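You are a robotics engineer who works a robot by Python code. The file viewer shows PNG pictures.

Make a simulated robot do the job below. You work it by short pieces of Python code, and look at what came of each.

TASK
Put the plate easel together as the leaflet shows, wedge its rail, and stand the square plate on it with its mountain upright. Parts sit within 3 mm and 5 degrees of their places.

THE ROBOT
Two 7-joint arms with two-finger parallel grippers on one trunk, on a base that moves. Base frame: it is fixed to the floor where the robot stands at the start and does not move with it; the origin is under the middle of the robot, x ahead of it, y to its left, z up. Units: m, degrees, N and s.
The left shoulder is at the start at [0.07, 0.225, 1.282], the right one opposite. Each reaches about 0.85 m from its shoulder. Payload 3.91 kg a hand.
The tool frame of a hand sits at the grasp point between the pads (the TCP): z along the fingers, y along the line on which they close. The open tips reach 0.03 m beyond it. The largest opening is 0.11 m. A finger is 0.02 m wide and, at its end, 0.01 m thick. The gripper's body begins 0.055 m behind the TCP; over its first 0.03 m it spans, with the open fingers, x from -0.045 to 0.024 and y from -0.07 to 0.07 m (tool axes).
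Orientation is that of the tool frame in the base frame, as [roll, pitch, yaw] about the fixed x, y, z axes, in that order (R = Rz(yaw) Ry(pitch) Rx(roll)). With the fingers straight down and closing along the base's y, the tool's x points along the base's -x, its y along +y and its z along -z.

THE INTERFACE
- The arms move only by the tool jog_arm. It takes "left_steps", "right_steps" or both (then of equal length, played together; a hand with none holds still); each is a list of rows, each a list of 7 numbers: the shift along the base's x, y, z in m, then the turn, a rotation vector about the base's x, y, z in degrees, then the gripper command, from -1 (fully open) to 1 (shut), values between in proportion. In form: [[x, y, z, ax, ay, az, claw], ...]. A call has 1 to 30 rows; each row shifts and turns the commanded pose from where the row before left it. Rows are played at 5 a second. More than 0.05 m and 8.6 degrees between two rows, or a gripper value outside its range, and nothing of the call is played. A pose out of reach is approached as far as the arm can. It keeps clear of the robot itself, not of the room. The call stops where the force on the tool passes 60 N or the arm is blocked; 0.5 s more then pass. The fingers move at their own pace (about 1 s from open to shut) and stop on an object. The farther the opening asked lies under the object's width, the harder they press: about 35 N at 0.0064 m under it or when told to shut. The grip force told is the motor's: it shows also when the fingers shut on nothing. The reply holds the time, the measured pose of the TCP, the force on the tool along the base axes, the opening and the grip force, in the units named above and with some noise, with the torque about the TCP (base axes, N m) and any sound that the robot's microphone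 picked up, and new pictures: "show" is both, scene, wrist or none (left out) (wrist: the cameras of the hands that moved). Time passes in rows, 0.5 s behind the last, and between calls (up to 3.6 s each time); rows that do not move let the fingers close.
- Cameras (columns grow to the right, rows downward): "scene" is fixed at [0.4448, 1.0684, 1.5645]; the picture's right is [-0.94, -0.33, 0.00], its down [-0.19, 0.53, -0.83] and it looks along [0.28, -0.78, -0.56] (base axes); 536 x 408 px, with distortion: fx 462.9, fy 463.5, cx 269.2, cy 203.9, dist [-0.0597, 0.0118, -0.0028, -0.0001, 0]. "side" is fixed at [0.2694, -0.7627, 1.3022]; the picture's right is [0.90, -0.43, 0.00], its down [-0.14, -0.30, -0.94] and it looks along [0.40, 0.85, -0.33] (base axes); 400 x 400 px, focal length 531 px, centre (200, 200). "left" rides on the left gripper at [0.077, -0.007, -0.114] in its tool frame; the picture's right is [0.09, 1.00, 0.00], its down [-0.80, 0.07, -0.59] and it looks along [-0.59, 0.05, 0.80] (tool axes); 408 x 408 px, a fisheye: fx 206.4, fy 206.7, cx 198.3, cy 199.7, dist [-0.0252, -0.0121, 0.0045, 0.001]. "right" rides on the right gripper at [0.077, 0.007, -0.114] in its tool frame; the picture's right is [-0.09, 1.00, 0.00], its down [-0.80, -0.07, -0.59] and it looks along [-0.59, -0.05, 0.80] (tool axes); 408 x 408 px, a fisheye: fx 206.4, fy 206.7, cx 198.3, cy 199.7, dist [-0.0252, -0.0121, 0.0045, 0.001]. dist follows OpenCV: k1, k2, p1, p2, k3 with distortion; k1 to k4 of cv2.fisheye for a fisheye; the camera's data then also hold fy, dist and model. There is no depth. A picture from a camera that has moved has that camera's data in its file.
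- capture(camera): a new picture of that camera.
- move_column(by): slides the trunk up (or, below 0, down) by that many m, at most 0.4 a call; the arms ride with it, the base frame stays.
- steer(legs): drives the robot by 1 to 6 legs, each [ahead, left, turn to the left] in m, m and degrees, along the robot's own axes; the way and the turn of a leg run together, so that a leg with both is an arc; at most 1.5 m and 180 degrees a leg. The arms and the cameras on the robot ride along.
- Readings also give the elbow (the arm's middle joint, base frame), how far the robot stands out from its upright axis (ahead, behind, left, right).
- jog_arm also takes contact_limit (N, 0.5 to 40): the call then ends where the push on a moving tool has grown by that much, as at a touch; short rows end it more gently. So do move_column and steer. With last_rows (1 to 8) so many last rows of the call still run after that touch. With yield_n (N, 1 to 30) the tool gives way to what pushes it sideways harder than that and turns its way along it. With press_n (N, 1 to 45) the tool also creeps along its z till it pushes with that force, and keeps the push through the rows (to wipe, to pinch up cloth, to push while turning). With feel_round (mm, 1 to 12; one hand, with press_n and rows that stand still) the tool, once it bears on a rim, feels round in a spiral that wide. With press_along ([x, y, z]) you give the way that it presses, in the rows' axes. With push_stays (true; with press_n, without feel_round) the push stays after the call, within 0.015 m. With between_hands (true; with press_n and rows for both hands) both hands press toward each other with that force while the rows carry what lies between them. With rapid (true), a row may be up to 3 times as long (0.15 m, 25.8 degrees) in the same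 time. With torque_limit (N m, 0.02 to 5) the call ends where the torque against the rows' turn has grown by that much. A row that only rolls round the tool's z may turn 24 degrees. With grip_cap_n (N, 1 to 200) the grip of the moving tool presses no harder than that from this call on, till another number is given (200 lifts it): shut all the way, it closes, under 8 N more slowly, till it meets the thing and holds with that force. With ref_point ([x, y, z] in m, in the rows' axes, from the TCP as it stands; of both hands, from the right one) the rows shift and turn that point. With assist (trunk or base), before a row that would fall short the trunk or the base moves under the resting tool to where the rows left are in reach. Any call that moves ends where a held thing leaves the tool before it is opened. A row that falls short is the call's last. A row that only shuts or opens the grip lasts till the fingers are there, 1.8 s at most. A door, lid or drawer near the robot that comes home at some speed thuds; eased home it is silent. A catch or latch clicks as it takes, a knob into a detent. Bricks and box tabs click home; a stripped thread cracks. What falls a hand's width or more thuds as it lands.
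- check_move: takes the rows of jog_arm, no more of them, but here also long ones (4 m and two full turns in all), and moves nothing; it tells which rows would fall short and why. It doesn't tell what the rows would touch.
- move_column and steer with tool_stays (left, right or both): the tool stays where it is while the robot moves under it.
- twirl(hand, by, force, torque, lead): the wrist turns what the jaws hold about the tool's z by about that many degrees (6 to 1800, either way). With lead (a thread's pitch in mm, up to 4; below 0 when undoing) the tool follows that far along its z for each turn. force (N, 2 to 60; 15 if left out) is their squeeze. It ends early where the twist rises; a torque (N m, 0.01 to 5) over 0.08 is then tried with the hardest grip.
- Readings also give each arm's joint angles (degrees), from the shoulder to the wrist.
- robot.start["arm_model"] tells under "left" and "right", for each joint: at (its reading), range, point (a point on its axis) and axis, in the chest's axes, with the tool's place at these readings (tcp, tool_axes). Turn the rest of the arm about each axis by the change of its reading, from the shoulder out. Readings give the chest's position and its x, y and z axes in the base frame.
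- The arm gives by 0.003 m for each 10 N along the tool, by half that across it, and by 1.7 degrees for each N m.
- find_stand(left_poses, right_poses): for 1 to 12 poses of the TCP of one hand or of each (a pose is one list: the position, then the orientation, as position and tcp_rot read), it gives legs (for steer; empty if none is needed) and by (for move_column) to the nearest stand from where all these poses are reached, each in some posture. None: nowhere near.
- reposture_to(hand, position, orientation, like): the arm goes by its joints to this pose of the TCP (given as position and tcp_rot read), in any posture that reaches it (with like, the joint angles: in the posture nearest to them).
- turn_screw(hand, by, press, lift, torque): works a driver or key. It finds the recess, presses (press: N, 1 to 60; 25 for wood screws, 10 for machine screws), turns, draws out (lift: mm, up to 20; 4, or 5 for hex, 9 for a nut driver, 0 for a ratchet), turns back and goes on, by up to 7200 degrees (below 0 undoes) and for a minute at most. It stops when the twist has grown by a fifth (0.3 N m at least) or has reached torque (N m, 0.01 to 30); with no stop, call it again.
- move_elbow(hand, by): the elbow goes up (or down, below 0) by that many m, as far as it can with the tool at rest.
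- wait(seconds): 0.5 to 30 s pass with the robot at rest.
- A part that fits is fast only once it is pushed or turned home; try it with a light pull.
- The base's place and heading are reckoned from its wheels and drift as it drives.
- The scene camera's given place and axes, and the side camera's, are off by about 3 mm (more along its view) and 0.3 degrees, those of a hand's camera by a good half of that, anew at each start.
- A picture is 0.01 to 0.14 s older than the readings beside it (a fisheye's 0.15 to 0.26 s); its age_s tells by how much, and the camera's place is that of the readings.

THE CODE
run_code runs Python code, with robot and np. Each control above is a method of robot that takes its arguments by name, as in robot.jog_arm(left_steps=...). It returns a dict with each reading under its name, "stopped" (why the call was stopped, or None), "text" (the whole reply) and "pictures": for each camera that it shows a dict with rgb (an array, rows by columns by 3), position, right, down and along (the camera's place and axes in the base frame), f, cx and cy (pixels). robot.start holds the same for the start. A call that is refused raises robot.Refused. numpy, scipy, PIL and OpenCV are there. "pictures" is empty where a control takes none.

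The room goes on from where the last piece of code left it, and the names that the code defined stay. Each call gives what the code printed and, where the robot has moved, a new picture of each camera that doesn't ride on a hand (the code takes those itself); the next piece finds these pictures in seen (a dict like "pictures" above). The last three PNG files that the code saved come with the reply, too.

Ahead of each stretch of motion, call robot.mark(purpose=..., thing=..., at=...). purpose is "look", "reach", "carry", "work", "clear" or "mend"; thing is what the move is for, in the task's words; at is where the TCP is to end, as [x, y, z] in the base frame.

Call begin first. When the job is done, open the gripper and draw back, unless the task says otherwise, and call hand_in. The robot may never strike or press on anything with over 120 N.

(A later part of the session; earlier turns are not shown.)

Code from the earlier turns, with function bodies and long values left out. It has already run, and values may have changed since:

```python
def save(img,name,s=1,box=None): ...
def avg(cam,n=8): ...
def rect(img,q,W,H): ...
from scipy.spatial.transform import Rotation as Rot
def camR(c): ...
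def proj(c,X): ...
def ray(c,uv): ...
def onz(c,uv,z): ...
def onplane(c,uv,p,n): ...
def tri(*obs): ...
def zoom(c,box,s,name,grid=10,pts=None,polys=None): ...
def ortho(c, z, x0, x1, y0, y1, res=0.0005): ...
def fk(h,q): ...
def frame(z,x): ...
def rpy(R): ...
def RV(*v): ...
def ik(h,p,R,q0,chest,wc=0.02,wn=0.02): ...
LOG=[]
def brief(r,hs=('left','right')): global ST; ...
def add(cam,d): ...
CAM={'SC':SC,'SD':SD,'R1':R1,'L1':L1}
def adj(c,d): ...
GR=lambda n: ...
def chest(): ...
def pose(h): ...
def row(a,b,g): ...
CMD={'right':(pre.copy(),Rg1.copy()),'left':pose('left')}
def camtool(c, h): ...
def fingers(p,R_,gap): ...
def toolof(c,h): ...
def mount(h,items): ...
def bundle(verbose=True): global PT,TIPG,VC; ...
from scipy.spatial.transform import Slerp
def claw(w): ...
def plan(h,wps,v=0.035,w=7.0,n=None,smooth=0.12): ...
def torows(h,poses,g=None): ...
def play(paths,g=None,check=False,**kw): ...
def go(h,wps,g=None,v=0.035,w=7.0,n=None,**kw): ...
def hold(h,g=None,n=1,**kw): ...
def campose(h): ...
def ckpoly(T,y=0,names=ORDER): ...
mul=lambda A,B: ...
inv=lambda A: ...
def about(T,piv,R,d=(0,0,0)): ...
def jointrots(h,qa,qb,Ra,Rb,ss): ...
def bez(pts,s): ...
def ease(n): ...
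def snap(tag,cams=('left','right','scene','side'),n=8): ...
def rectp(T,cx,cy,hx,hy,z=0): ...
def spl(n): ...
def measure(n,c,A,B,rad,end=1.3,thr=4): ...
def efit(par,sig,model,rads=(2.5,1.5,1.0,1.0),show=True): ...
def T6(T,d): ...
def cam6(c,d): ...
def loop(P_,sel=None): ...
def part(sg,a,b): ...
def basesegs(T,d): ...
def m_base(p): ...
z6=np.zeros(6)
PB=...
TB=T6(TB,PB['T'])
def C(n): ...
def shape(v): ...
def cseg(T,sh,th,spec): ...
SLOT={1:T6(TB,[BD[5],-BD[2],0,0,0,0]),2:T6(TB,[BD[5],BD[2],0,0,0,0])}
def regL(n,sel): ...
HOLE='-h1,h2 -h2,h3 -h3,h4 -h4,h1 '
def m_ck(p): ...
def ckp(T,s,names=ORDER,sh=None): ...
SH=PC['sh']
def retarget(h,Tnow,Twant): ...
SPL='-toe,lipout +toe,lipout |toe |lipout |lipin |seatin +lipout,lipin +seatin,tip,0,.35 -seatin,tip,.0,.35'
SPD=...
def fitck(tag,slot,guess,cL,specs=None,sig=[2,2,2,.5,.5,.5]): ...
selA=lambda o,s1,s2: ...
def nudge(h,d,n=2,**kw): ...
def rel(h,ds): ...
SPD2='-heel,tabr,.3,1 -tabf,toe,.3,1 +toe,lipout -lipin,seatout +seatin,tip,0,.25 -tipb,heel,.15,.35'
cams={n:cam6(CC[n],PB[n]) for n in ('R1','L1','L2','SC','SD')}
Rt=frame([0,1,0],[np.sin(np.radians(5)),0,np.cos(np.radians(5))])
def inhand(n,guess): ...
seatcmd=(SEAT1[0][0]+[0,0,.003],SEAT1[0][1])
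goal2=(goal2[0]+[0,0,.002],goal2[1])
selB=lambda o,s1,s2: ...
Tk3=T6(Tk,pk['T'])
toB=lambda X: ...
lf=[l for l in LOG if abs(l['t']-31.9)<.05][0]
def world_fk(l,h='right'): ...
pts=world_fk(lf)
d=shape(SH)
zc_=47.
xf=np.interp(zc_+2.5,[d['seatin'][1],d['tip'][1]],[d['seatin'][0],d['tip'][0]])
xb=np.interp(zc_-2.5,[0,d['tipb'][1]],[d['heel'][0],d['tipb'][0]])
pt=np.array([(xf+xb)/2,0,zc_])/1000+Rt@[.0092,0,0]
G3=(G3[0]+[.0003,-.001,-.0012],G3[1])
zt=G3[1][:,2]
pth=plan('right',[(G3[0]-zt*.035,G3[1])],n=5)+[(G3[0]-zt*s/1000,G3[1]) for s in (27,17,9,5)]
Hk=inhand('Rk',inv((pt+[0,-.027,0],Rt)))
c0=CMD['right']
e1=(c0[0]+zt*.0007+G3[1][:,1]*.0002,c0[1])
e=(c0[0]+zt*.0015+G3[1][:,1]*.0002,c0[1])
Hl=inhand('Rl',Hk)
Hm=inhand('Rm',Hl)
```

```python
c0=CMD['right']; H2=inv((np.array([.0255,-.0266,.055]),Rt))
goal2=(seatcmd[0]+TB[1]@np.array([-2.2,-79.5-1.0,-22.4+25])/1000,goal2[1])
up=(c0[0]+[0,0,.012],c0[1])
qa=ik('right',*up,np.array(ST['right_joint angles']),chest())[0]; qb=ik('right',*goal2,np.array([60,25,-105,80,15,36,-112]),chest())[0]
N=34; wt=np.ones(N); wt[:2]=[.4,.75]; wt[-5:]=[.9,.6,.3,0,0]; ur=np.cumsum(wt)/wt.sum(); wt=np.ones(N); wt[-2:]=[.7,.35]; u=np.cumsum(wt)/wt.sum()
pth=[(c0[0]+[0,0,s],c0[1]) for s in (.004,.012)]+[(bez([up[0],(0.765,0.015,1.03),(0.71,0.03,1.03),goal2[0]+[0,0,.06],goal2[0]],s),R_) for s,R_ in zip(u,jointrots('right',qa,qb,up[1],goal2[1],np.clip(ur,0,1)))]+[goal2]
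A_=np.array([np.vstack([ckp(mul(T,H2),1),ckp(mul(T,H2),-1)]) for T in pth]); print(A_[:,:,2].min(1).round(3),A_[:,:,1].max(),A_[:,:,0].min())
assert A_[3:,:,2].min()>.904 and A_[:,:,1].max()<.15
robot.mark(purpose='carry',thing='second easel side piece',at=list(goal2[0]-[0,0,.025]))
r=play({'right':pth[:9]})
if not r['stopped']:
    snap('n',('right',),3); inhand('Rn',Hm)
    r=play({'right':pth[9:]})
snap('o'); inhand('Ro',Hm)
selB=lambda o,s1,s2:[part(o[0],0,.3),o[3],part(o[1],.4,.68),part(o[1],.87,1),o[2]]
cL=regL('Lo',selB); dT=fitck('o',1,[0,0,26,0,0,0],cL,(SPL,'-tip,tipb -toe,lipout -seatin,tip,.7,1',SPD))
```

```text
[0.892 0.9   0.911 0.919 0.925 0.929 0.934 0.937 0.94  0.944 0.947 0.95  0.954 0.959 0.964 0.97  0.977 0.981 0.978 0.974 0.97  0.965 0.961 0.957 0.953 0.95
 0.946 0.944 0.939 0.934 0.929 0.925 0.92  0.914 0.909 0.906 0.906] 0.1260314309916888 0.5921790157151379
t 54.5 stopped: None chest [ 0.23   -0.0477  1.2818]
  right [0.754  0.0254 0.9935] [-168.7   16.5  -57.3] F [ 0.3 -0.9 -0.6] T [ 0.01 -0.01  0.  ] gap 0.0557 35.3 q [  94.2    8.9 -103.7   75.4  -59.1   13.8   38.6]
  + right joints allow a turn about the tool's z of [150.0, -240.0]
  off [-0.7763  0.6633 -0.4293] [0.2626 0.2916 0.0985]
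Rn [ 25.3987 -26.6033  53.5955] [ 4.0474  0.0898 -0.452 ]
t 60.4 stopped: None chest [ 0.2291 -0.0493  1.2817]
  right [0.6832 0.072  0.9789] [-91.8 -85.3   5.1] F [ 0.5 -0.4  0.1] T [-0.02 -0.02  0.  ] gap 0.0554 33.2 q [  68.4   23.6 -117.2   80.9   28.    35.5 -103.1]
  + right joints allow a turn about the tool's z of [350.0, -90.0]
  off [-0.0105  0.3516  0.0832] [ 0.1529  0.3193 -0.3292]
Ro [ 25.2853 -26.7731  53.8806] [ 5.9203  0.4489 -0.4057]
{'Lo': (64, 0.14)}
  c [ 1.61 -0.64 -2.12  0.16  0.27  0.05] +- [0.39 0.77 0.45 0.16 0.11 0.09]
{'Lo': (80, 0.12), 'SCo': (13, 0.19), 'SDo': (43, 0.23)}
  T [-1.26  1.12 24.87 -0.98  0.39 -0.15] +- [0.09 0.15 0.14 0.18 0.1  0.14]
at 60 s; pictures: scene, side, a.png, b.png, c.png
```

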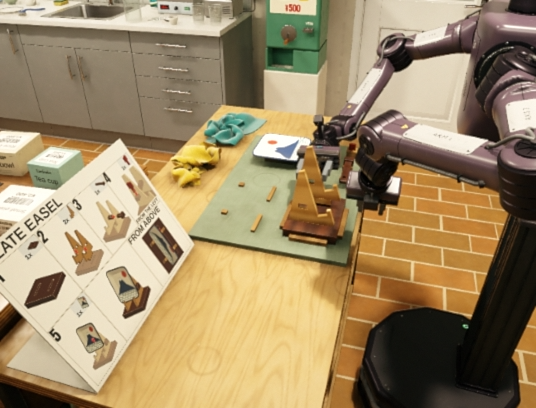

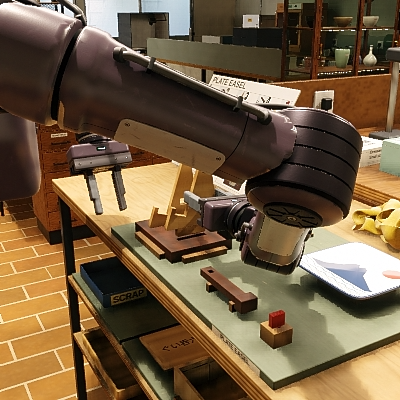

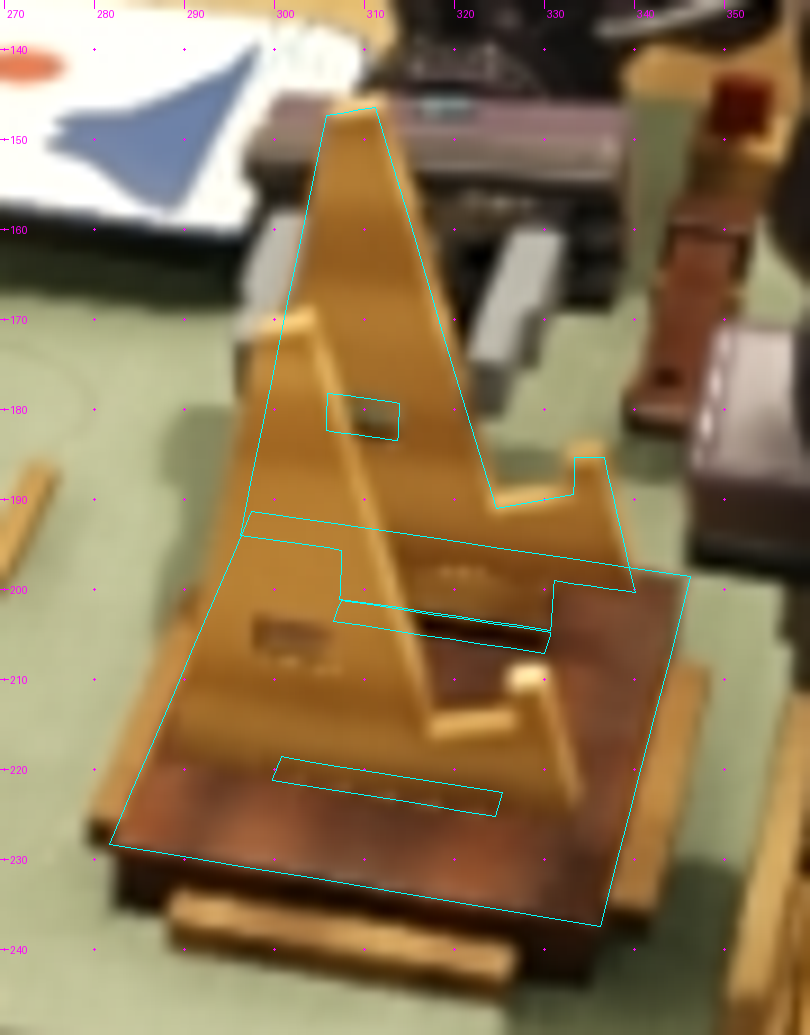

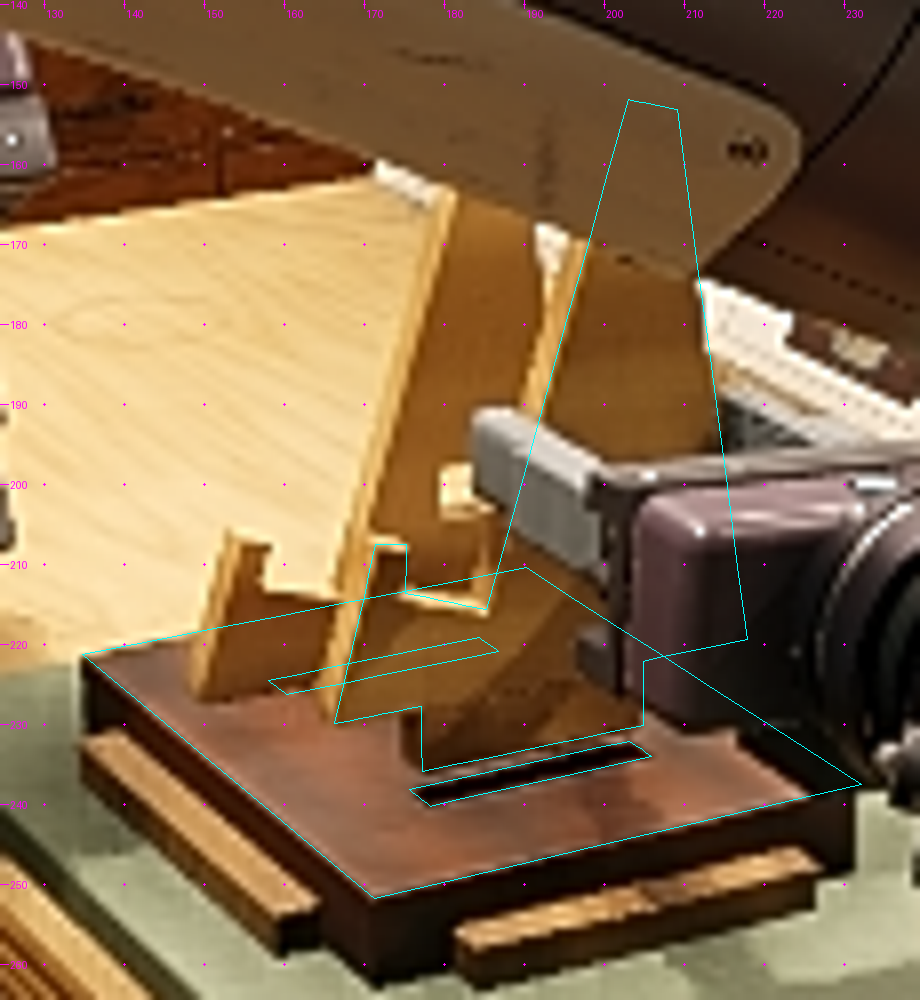

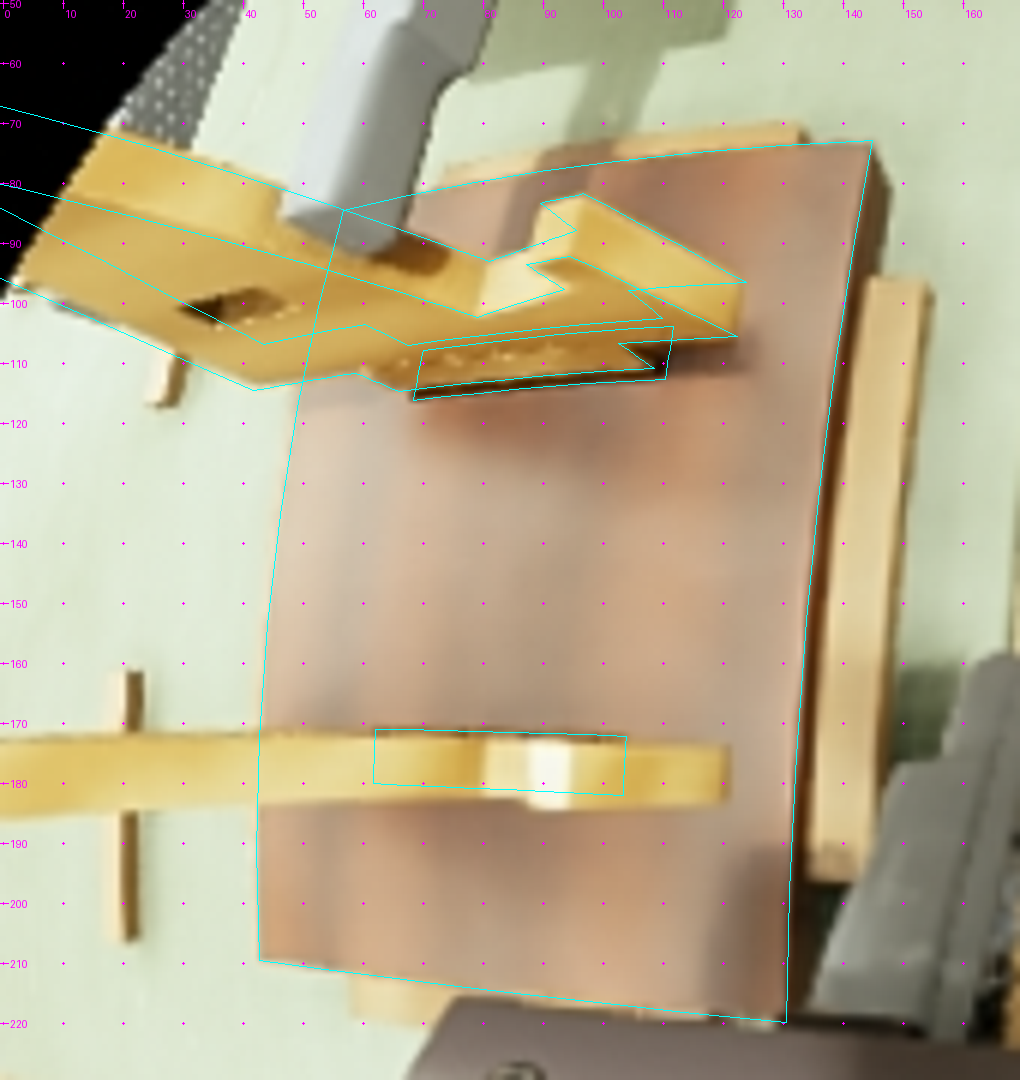

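```python
SPL1='-toe,lipout +toe,lipout |toe |lipout |lipin -lipout,lipin -seatin,tip,.3,.45 +tabrb,tabfb +tabfb,tabf +tabf,toe +heel,tabr +tipb,heel,.65,1 +h1,h2'
SP1=(SPL1,'-tip,tipb -toe,lipout -seatin,tip,.6,1 +tabf,toe +tabfb,tabf',SPD)
dT=fitck('o',1,dT,cL,SP1,sig=[2,2,2,1.5,.7,.7])
want=[0,0,18.2,0,0,0]
tg=retarget('right',T6(SLOT[1],dT),T6(SLOT[1],want))
play({'right':plan('right',[tg],n=3)+[tg]})
snap('p'); cL=regL('Lp',selB); dT=fitck('p',1,want,cL,SP1,sig=[2,2,2,1.5,.7,.7])
```

```text
{'Lo': (120, 0.1), 'SCo': (24, 0.21), 'SDo': (44, 0.19)}
  T [-1.43  0.96 24.61 -0.51  0.63 -0.7 ] +- [0.08 0.05 0.12 0.07 0.08 0.05]
t 61.2 stopped: None chest [ 0.2291 -0.0492  1.2817]
  right [0.6839 0.0711 0.9728] [-90.2 -86.1   4.4] F [-0.7  0.7 -0.3] T [ 0.02 -0.03  0.02] gap 0.0554 33.2 q [  67.7   22.9 -117.2   78.8   28.4   37.4 -103.5]
  + right joints allow a turn about the tool's z of [350.0, -90.0]
  off [-0.5496  0.4606  0.3631] [-0.2127  0.1247 -0.1284]
{'Lp': (64, 0.18)}
  c [ 1.35 -0.91 -2.16  0.21  0.23  0.03] +- [0.4  0.77 0.45 0.16 0.11 0.09]
{'Lp': (118, 0.19), 'SCp': (22, 0.1), 'SDp': (44, 0.25)}
  T [-0.68 -0.42 18.32 -0.46  0.02  0.28] +- [0.08 0.05 0.12 0.08 0.09 0.05]
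at 61 s; pictures: scene, side, a.png, b.png, c.png
```

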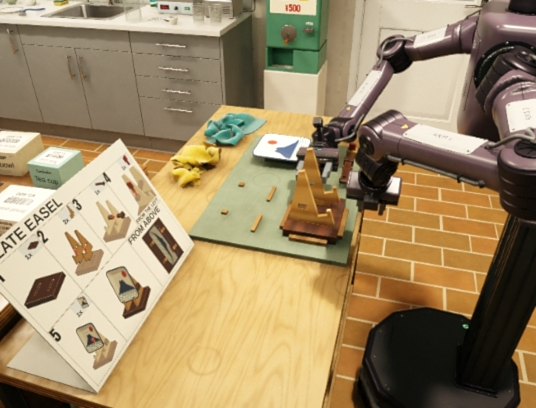

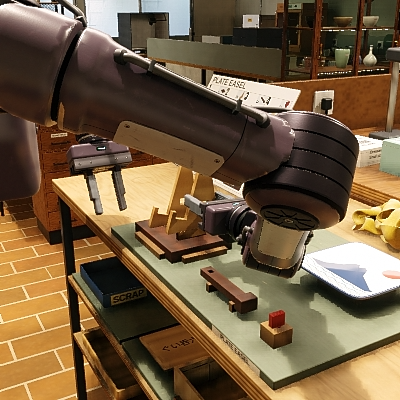

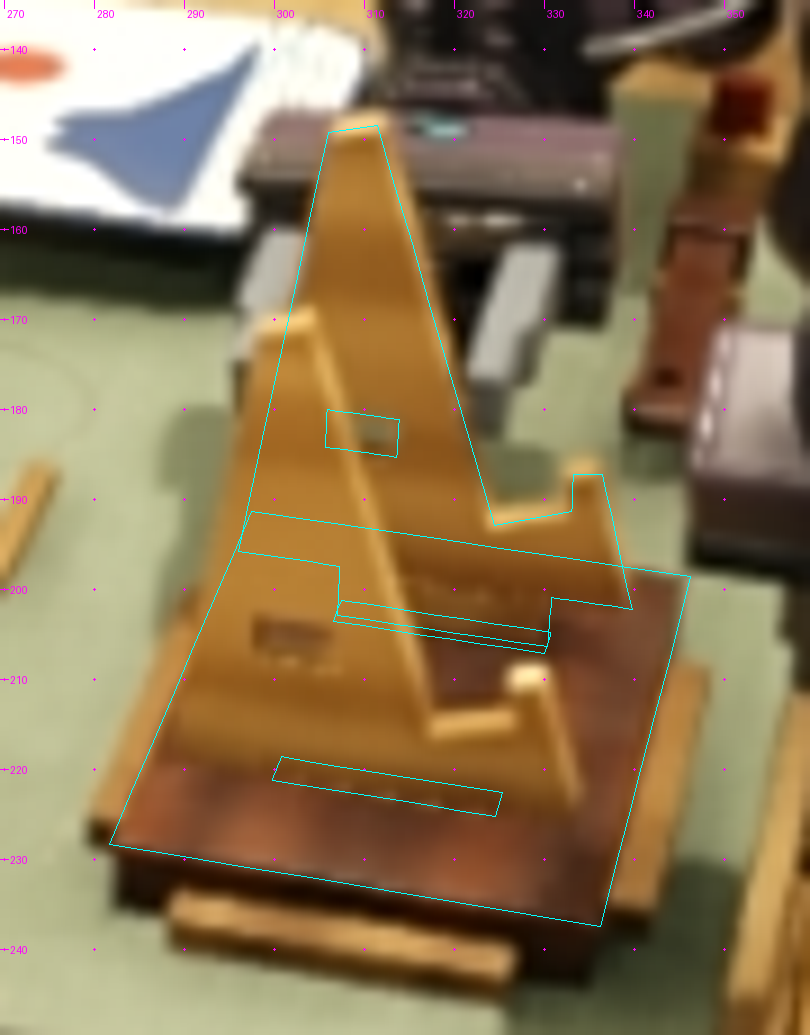

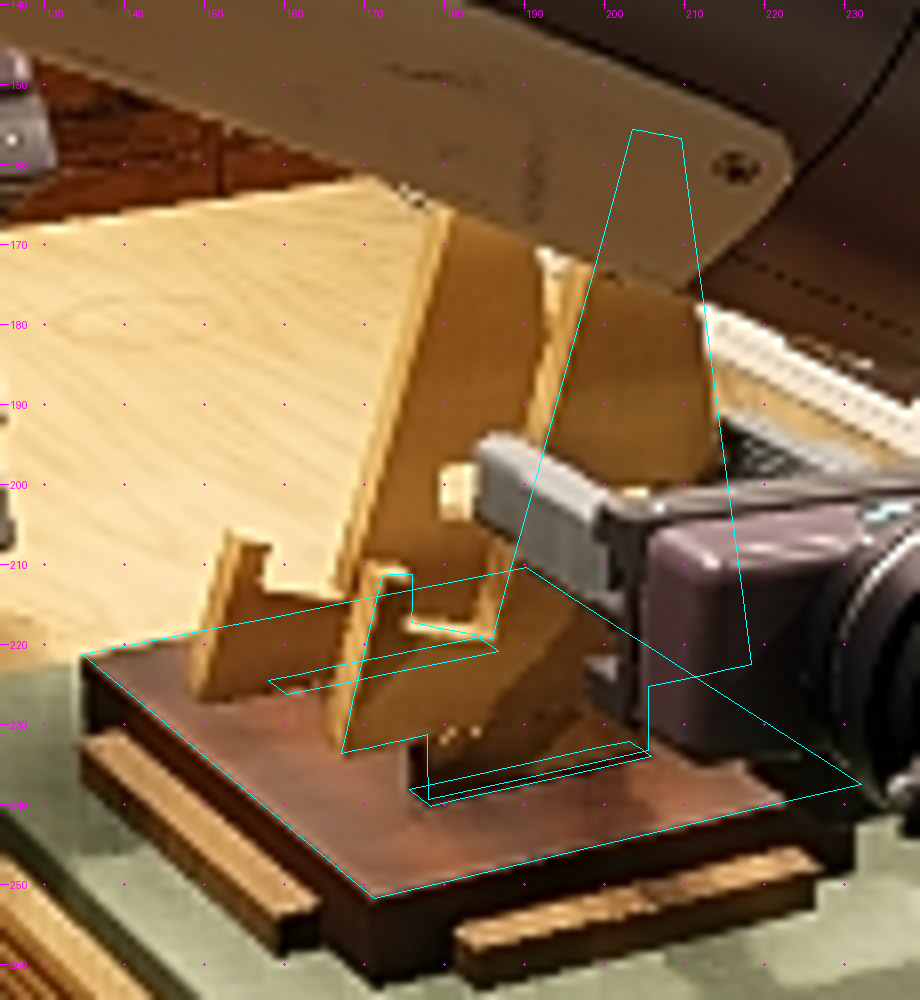

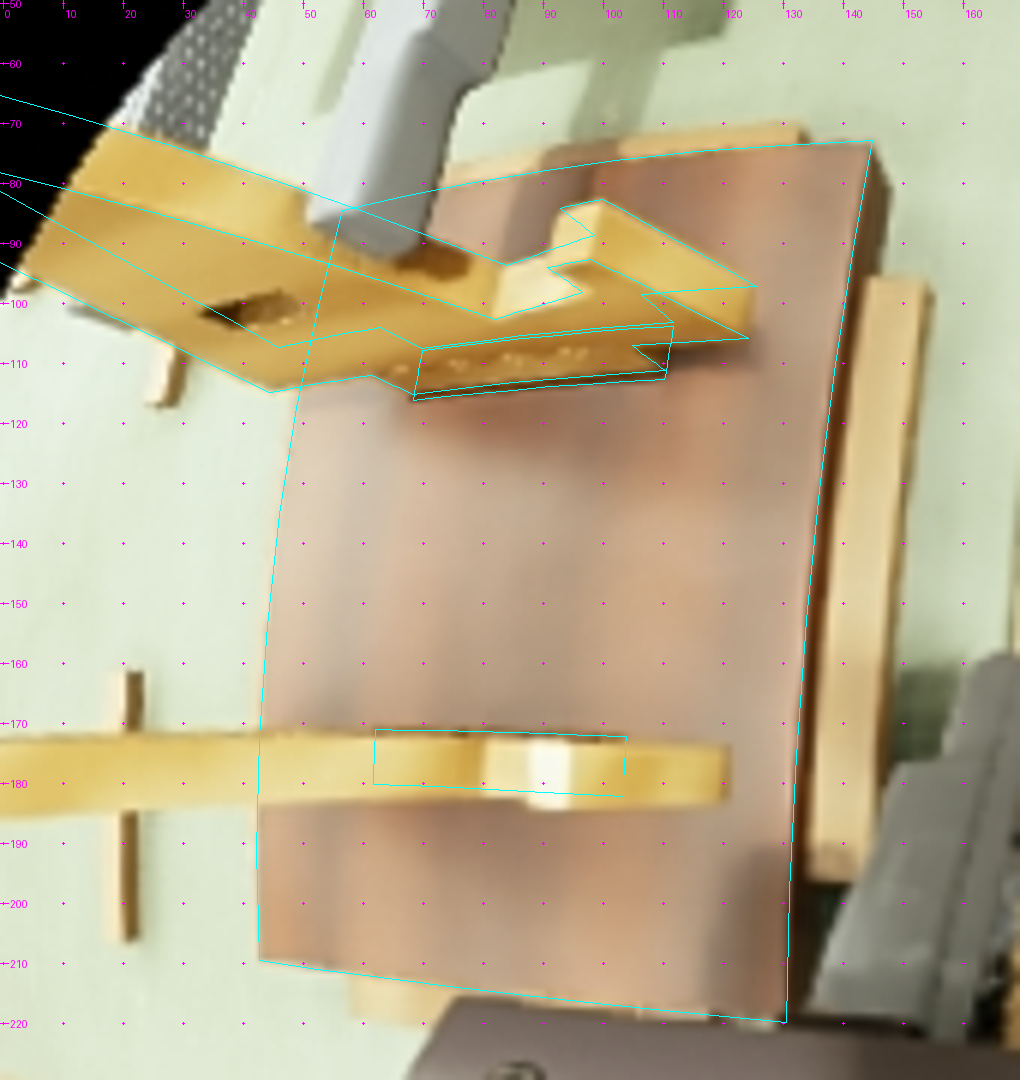

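```python
c0=CMD['right']; zp=pose('right')[0][2]
robot.mark(purpose='work',thing='second easel side piece',at=list(c0[0]-[0,0,.0175]))
path=rel('right',[[.7,.5,-.2],[.7,.5,-.6]]+[[.7,.5,-z] for z in (1.3,2.2,3.2,4.5,6.5,9,11.5,14,16,17.5,18.5,19.2)])
r=play({'right':path},contact_limit=5)
snap('q'); cL=regL('Lq',selB); inhand('Rq',H2)
SP1b=('-toe,lipout +toe,lipout |toe |lipout |lipin -lipout,lipin -seatin,tip,.3,.45 +tabf,toe +heel,tabr +tipb,heel,.65,1 +h1,h2','-tip,tipb -toe,lipout -seatin,tip,.6,1 +tabf,toe',SPD2)
dT=fitck('q',1,[0,0,18.3+(pose('right')[0][2]-zp)*1000,0,0,0],cL,SP1b,sig=[2,2,2,1.5,.7,.7])
```

```text
t 64.8 stopped: stopped in row 14 (right hand): the force on the tool changed by as much as was asked; the commanded pose now lies on the row's line, as far along as the tool got chest [ 0.2291 -0.0491  1.2816]
  right [0.6848 0.0703 0.9552] [-89.7 -86.1   4. ] F [-0.2 -0.1 -0.9] T [0.03 0.   0.01] gap 0.0551 32.0 q [  65.5   21.5 -116.9   75.5   29.    39.  -104. ]
  + right joints allow a turn about the tool's z of [350.0, -90.0]
  + stopped in row 14 (right hand) the force on the tool changed by as much as was asked; the commanded pose now lies on the row's line, as far along as the tool got
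{'Lq': (64, 0.19)}
  c [ 1.69 -1.55 -1.46  0.32  0.39  0.04] +- [0.43 0.82 0.46 0.17 0.11 0.11]
Rq [ 25.3454 -27.441   55.6998] [ 4.514  -0.4216  0.0986]
{'Lq': (94, 0.11), 'SCq': (24, 0.09), 'SDq': (36, 0.4)}
  T [ 0.48 -0.39  0.71 -0.19  0.51  0.23] +- [0.1  0.07 0.13 0.1  0.1  0.05]
at 65 s; pictures: scene, side, a.png, b.png, c.png
```

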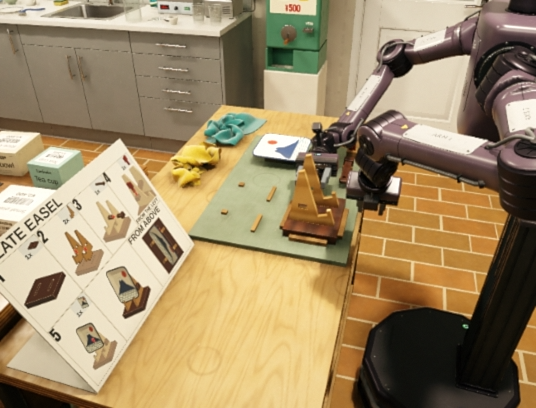

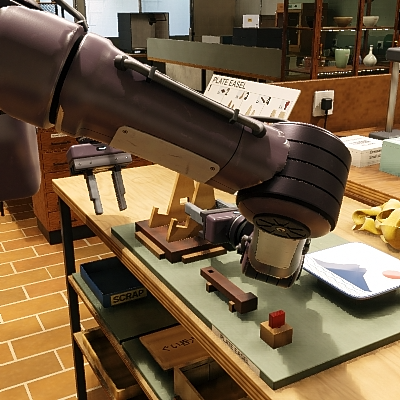

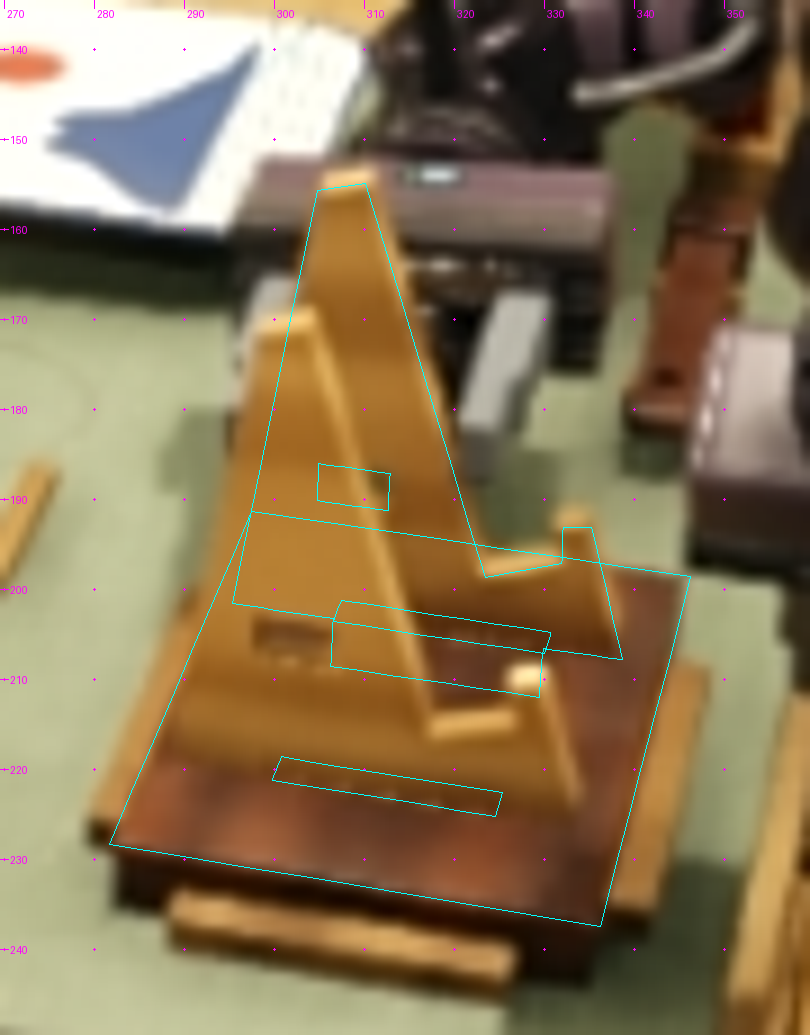

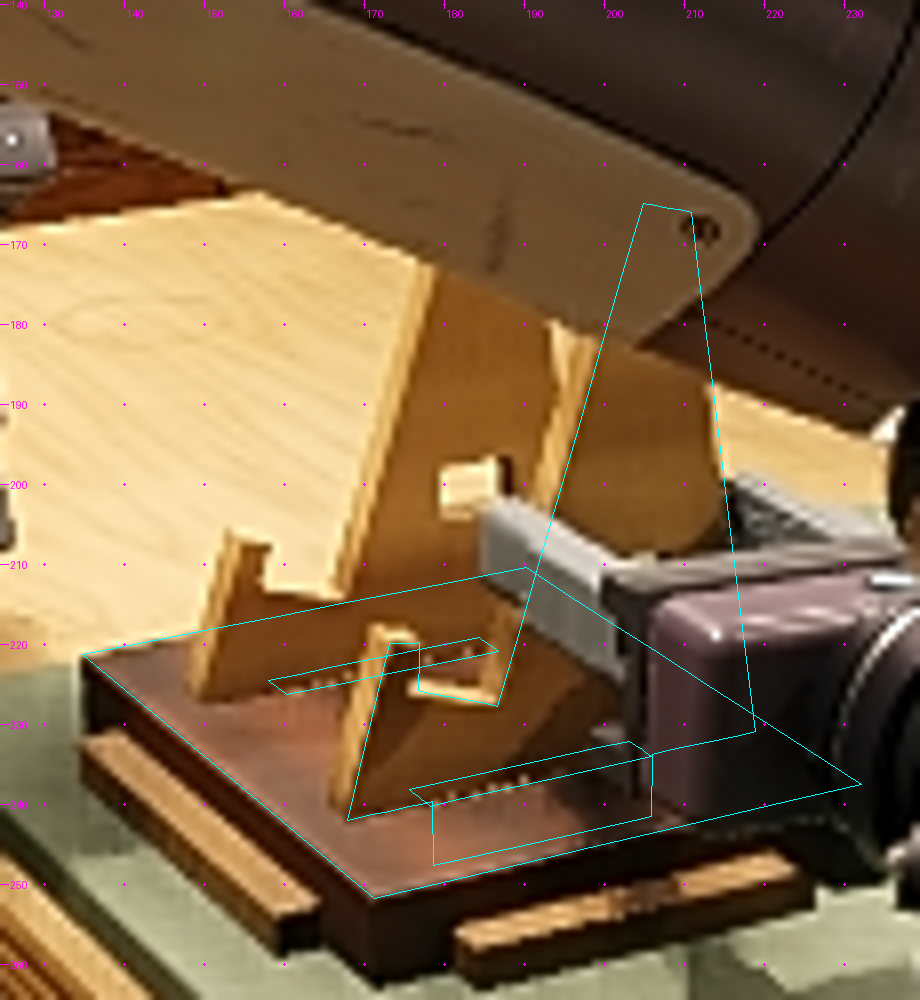

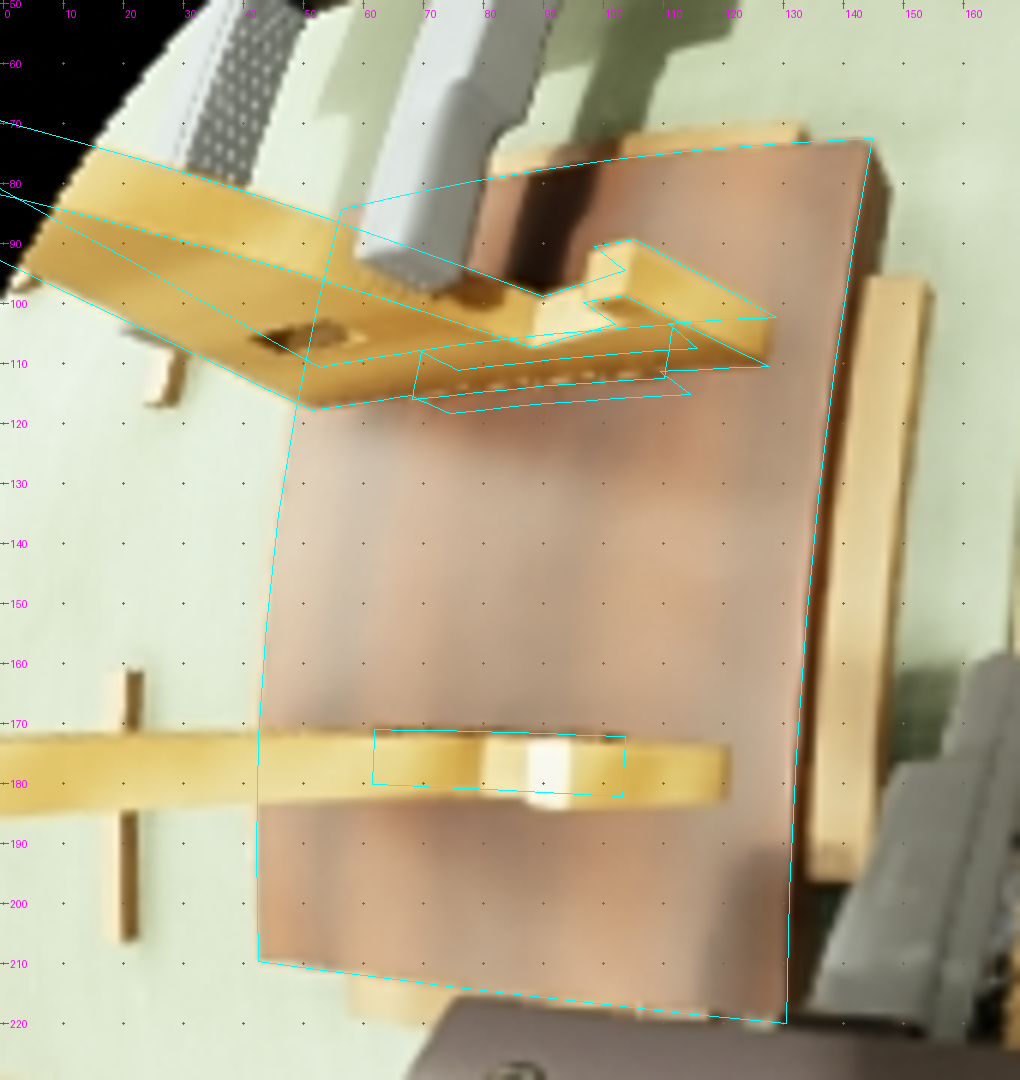

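```python
def box(T,x0,x1,y0,y1,z0,z1):
    return {(i,j,k):T[0]+T[1]@np.array([x,y,z])/1000 for i,x in enumerate((x0,x1)) for j,y in enumerate((y0,y1)) for k,z in enumerate((z0,z1))}
def boxedges(T,lims,cpos):
    V=box(T,*lims); q=T[1].T@(np.array(cpos)-T[0])*1000
    vis={(a,s):(q[a]<lims[2*a]-.08*np.linalg.norm(q) if s==0 else q[a]>lims[2*a+1]+.08*np.linalg.norm(q)) for a in range(3) for s in (0,1)}
    out=[]
    for a in range(3):
        b,c_=[i for i in range(3) if i!=a]
        for sb in (0,1):
            for sc in (0,1):
                if vis[(b,sb)] or vis[(c_,sc)]:
                    k0=[0,0,0];k0[b]=sb;k0[c_]=sc;k1=list(k0);k1[a]=1; out.append((tuple(k0),tuple(k1)))
    return out
TR0=(np.array([0.6292,-0.152,0.898]),TB[1]@np.eye(3))
rd0=[9.5,5.5,116,15,10,18,4,91,101]
def rlims(d): return (-d[0],d[0],0,d[2],-d[1],d[1]),(-d[3],d[3],-d[5],0,-d[4],d[4])
def railsegs(T,d,cpos,T_ref,head=True,rng=(.1,1),hole=True):
    out=[]
    for i,lm in enumerate(rlims(d)):
        if i==1 and not head: continue
        V=box(T,*lm)
        for a,b in boxedges(T_ref,rlims(rd0)[i],cpos):
            if i==0:
                if a[1]==0 and b[1]==0: continue
                if a[1]==1 and rng[1]<1: continue
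                out.append(part((V[a],V[b]),*rng) if a[1]!=b[1] else (V[a],V[b]))
            else: out.append((V[a],V[b]))
    if hole: out+=loop(rectp(T,0,(d[7]+d[8])/2e3,d[6]/1e3,(d[8]-d[7])/2e3,d[1]/1e3))
    return out
def railpolys(T,d):
    return [rectp(T,0,d[2]/2e3,d[0]/1e3,d[2]/2e3,s*d[1]/1e3) for s in (1,-1)]+[rectp(T,0,-d[5]/2e3,d[3]/1e3,d[5]/2e3,s*d[4]/1e3) for s in (1,-1)]+[rectp(T,0,(d[7]+d[8])/2e3,d[6]/1e3,(d[8]-d[7])/2e3,d[1]/1e3)]
cams['SD3']=C('SD3'); cams['SC3']=C('SC3')
def m_rail(p):
    T=T6(TR0,p['T']); out={n:(cams[n],railsegs(T,p['d'],cams[n]['position'],TR0,hole=n[0]!='S')) for n in ('R1','L1','SD3','SC')}
    for n,hd,rg in (('R6',True,(.1,.5)),('Rg',False,(.3,1)),('L2',False,(.7,1))):
        c=cam6(C(n),p[n]); out[n]=(c,railsegs(T,p['d'],C(n)['position'],TR0,hd,rg,hole=not hd))
    return out
PR=efit(dict(T=z6,d=rd0,R6=z6,Rg=z6,L2=PB['L2']),dict(T=[2,2,2,.3,.3,1],d=1.5,R6=[1.5]*3+[.3]*3,Rg=[1.5]*3+[.3]*3,L2=[.5]*3+[.1]*3),m_rail,rads=(3,2,1.5,1))
TR=T6(TR0,PR['T']); RD=PR['d']; print(TR)
zoom(cams['SD3'],(190,255,300,355),10,'a.png',polys=railpolys(TR,RD))
zoom(cam6(C('Rg'),PR['Rg']),(310,10,390,120),10,'b.png',polys=railpolys(TR,RD))
zoom(CAM['Rj'],(325,60,385,140),12,'c.png')
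```

```text
{'R1': (94, 0.34), 'L1': (95, 0.21), 'SD3': (116, 0.17), 'SC': (53, 0.46), 'R6': (123, 0.11), 'Rg': (69, 0.16), 'L2': (55, 0.13)}
  T [ 0.63  1.69 -1.38 -0.39  0.08 -0.15] +- [0.08 0.11 0.09 0.08 0.18 0.07]
  d [ 10.09   5.74 114.19  14.61  10.34  19.09   3.85  90.23 100.46] +- [0.04 0.06 0.19 0.06 0.07 0.1  0.11 0.23 0.22]
  R6 [ 1.05 -0.79 -1.5   0.32  0.14  0.24] +- [0.86 0.85 0.83 0.19 0.16 0.18]
  Rg [-1.63 -1.55  0.4   0.37 -0.36  0.65] +- [0.85 0.86 0.9  0.21 0.2  0.21]
  L2 [-0.28  1.19 -0.4   0.44  0.26  0.21] +- [0.38 0.45 0.42 0.07 0.09 0.08]
(array([ 0.6297, -0.1503,  0.8966]), array([[ 0.9976, -0.0688,  0.0036],
       [ 0.0687,  0.9976,  0.0032],
       [-0.0038, -0.003 ,  1.    ]]))
at 65 s; pictures: a.png, b.png, c.png
```

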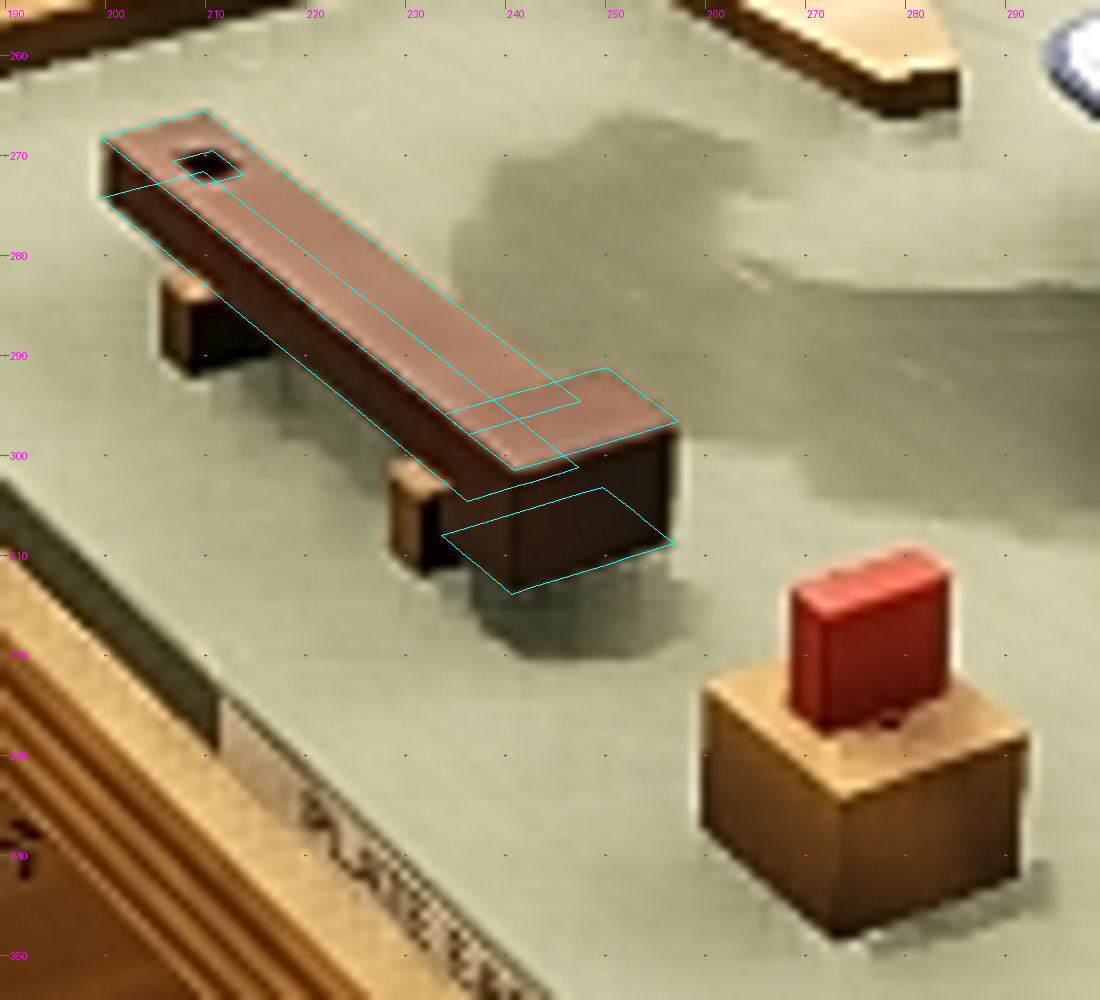

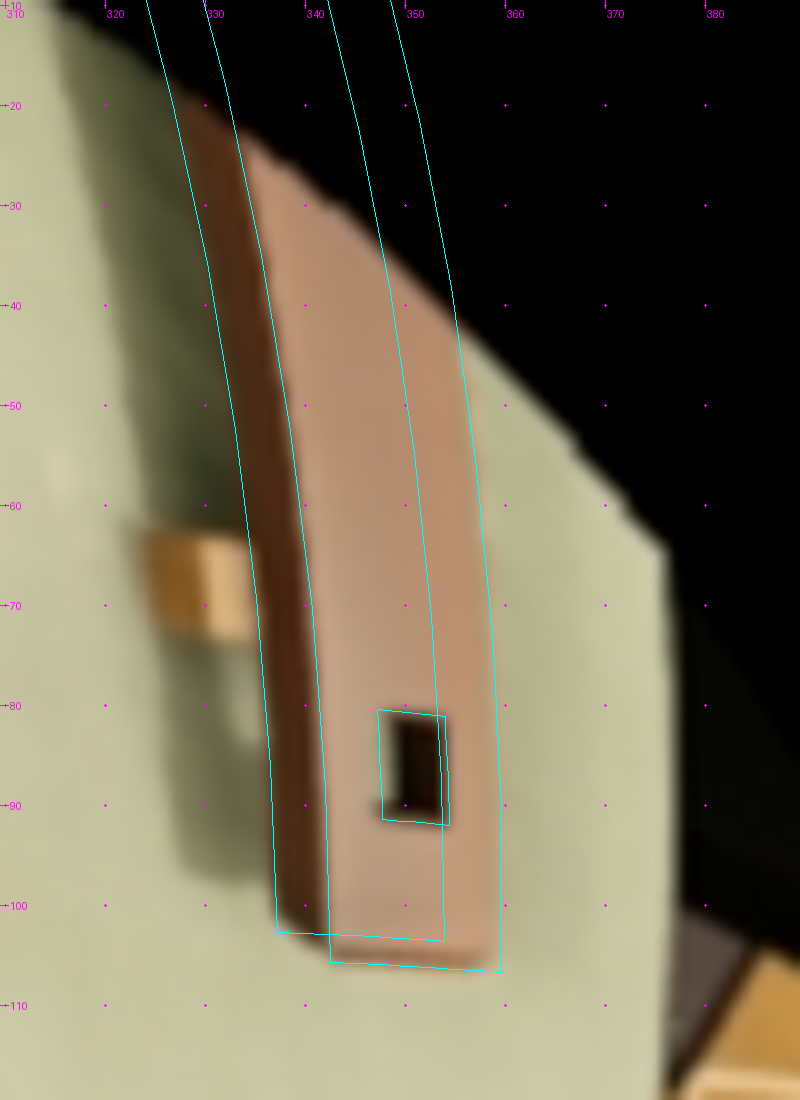

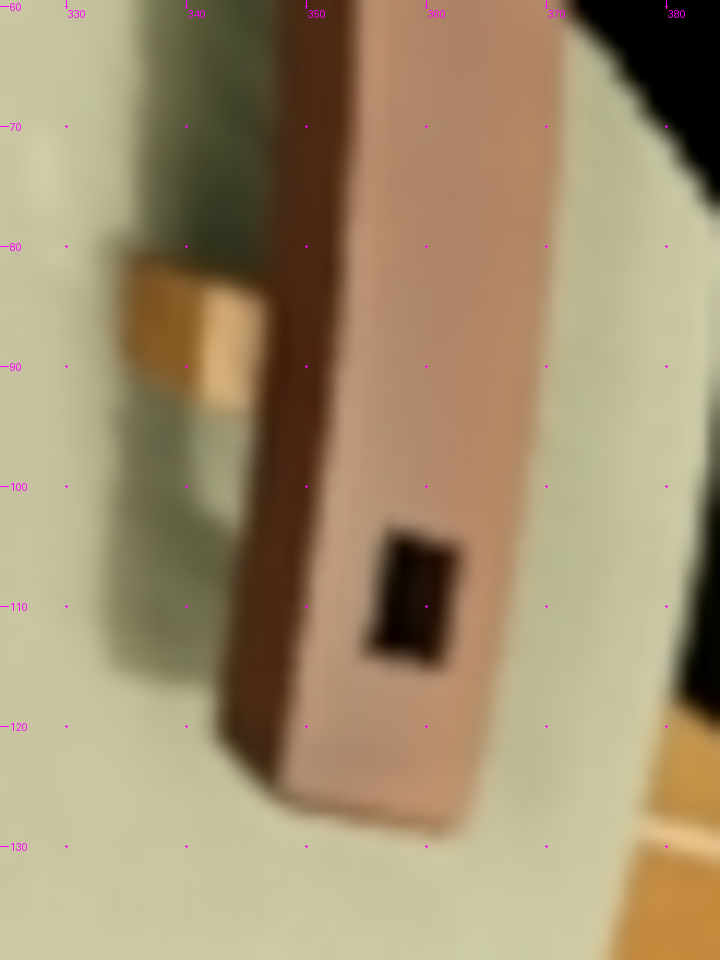

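```python
CMD['right']=(path[-1][0]+[0,0,.0015],path[-1][1]); c0=CMD['right']
a=np.radians(34); Rr=frame([0,np.sin(a),-np.cos(a)],[0,1,0])
tipc=np.array([0,-.002,-.003])-.01*Rr[:,0]; GRl=(tipc-.03*Rr[:,2],Rr); GRw=mul(TR,GRl); print(GRl[0],GRw[0])
preR=(GRw[0]+TB[1]@[0,.004,.04],GRw[1])
back=(c0[0]+TB[1]@[0,-.02,.005],c0[1])
pth=[c0,c0,c0,(c0[0]+TB[1]@[0,-.003,.0005],c0[1]),(c0[0]+TB[1]@[0,-.010,.002],c0[1]),back]
N=12; wt=np.ones(N); wt[0]=.7; wt[-3:]=[.9,.65,.3]; u=np.cumsum(wt)/wt.sum(); sl=Slerp([0,1],Rot.from_matrix([c0[1],preR[1]]))
pth2=[(bez([back[0],(0.685,0.0,0.985),(0.64,-0.15,1.0),preR[0]],s),sl(min(1,s*1.25)).as_matrix()) for s in u]+[preR]
for T in pth2: print(T[0],'tip',(T[0]+T[1]@[-.01,0,.03])[1:],'body',(T[0]+T[1]@[-.045,0,-.055])[1:],'wrist',(T[0]-.19*T[1][:,2]))
play({'right':pth+pth2},check=True)
robot.mark(purpose='clear',thing='second easel side piece',at=list(back[0]))
play({'right':pth},{'right':claw(.068)})
robot.mark(purpose='reach',thing='rail',at=list(GRw[0]))
play({'right':pth2},{'right':[claw(.068)]+[claw(.043)]*12})
snap('r'); zoom(C('Rr'),(120,20,280,235),6,'a.png',polys=railpolys(TR,RD)); save(CAM['Rr']['rgb'],'r.png',2.5)
```

```text
[ 0.     -0.0271  0.0163] [ 0.6316 -0.1772  0.913 ]
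[0.6857 0.0398 0.9646] tip [0.0688 0.9523] body [-0.0185  0.9241] wrist [ 0.7004 -0.149   0.9794]
[0.6827 0.0197 0.9709] tip [0.0471 0.9553] body [-0.0429  0.9375] wrist [ 0.6976 -0.1661  1.0077]
[ 0.6781 -0.0037  0.9762] tip [0.0217 0.9575] body [-0.0698  0.9503] wrist [ 0.693  -0.184   1.0344]
[ 0.6723 -0.0294  0.9803] tip [-0.0063  0.9587] body [-0.098   0.9622] wrist [ 0.6867 -0.2016  1.0591]
[ 0.6657 -0.0561  0.9828] tip [-0.0357  0.9587] body [-0.1263  0.9728] wrist [ 0.6792 -0.2181  1.0812]
[ 0.6586 -0.0827  0.9835] tip [-0.0653  0.9572] body [-0.1536  0.9818] wrist [ 0.671  -0.2322  1.1002]
[ 0.6515 -0.1081  0.9822] tip [-0.0938  0.954 ] body [-0.1788  0.9887] wrist [ 0.6625 -0.2431  1.1155]
[ 0.6448 -0.1311  0.9785] tip [-0.1202  0.9489] body [-0.2005  0.9932] wrist [ 0.6541 -0.2498  1.1267]
[ 0.6389 -0.1506  0.9723] tip [-0.1422  0.9418] body [-0.2184  0.9929] wrist [ 0.6467 -0.2561  1.1301]
[ 0.6346 -0.1641  0.9642] tip [-0.1558  0.9337] body [-0.232   0.9849] wrist [ 0.6425 -0.2696  1.1221]
[ 0.6323 -0.1711  0.9569] tip [-0.1627  0.9264] body [-0.2389  0.9775] wrist [ 0.6401 -0.2766  1.1147]
[ 0.6314 -0.1734  0.953 ] tip [-0.165   0.9225] body [-0.2412  0.9736] wrist [ 0.6393 -0.2789  1.1108]
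[ 0.6314 -0.1734  0.953 ] tip [-0.165   0.9225] body [-0.2412  0.9736] wrist [ 0.6393 -0.2789  1.1108]
every row is in reach
t 66.8 stopped: None chest [ 0.229  -0.0493  1.2817]
  right [0.6858 0.0511 0.9621] [-90.6 -86.    5. ] F [-0.6 -0.7  0.2] T [0.04 0.03 0.  ] gap 0.0684 0.0 q [  66.7   24.8 -117.5   78.1   29.    39.9 -104. ]
  + right joints allow a turn about the tool's z of [350.0, -90.0]
  off [-0.7003 -0.19    2.4381] [-0.2487  0.2217  0.0727]
t 69.9 stopped: None chest [ 0.2286 -0.0501  1.2824]
  right [ 0.6304 -0.1721  0.9528] [-179.8  -33.8   94.1] F [-0.2 -0.4  0.3] T [0.01 0.02 0.  ] gap 0.043 0.0 q [ 101.4   55.9 -125.4  115.7  -36.8   15.5 -125.5]
  + right joints allow a turn about the tool's z of [300.0, -50.0]
  off [-1.0459  1.2676 -0.1994] [-0.0247 -0.0543  0.2696]
at 70 s; pictures: scene, side, a.png, r.png
```

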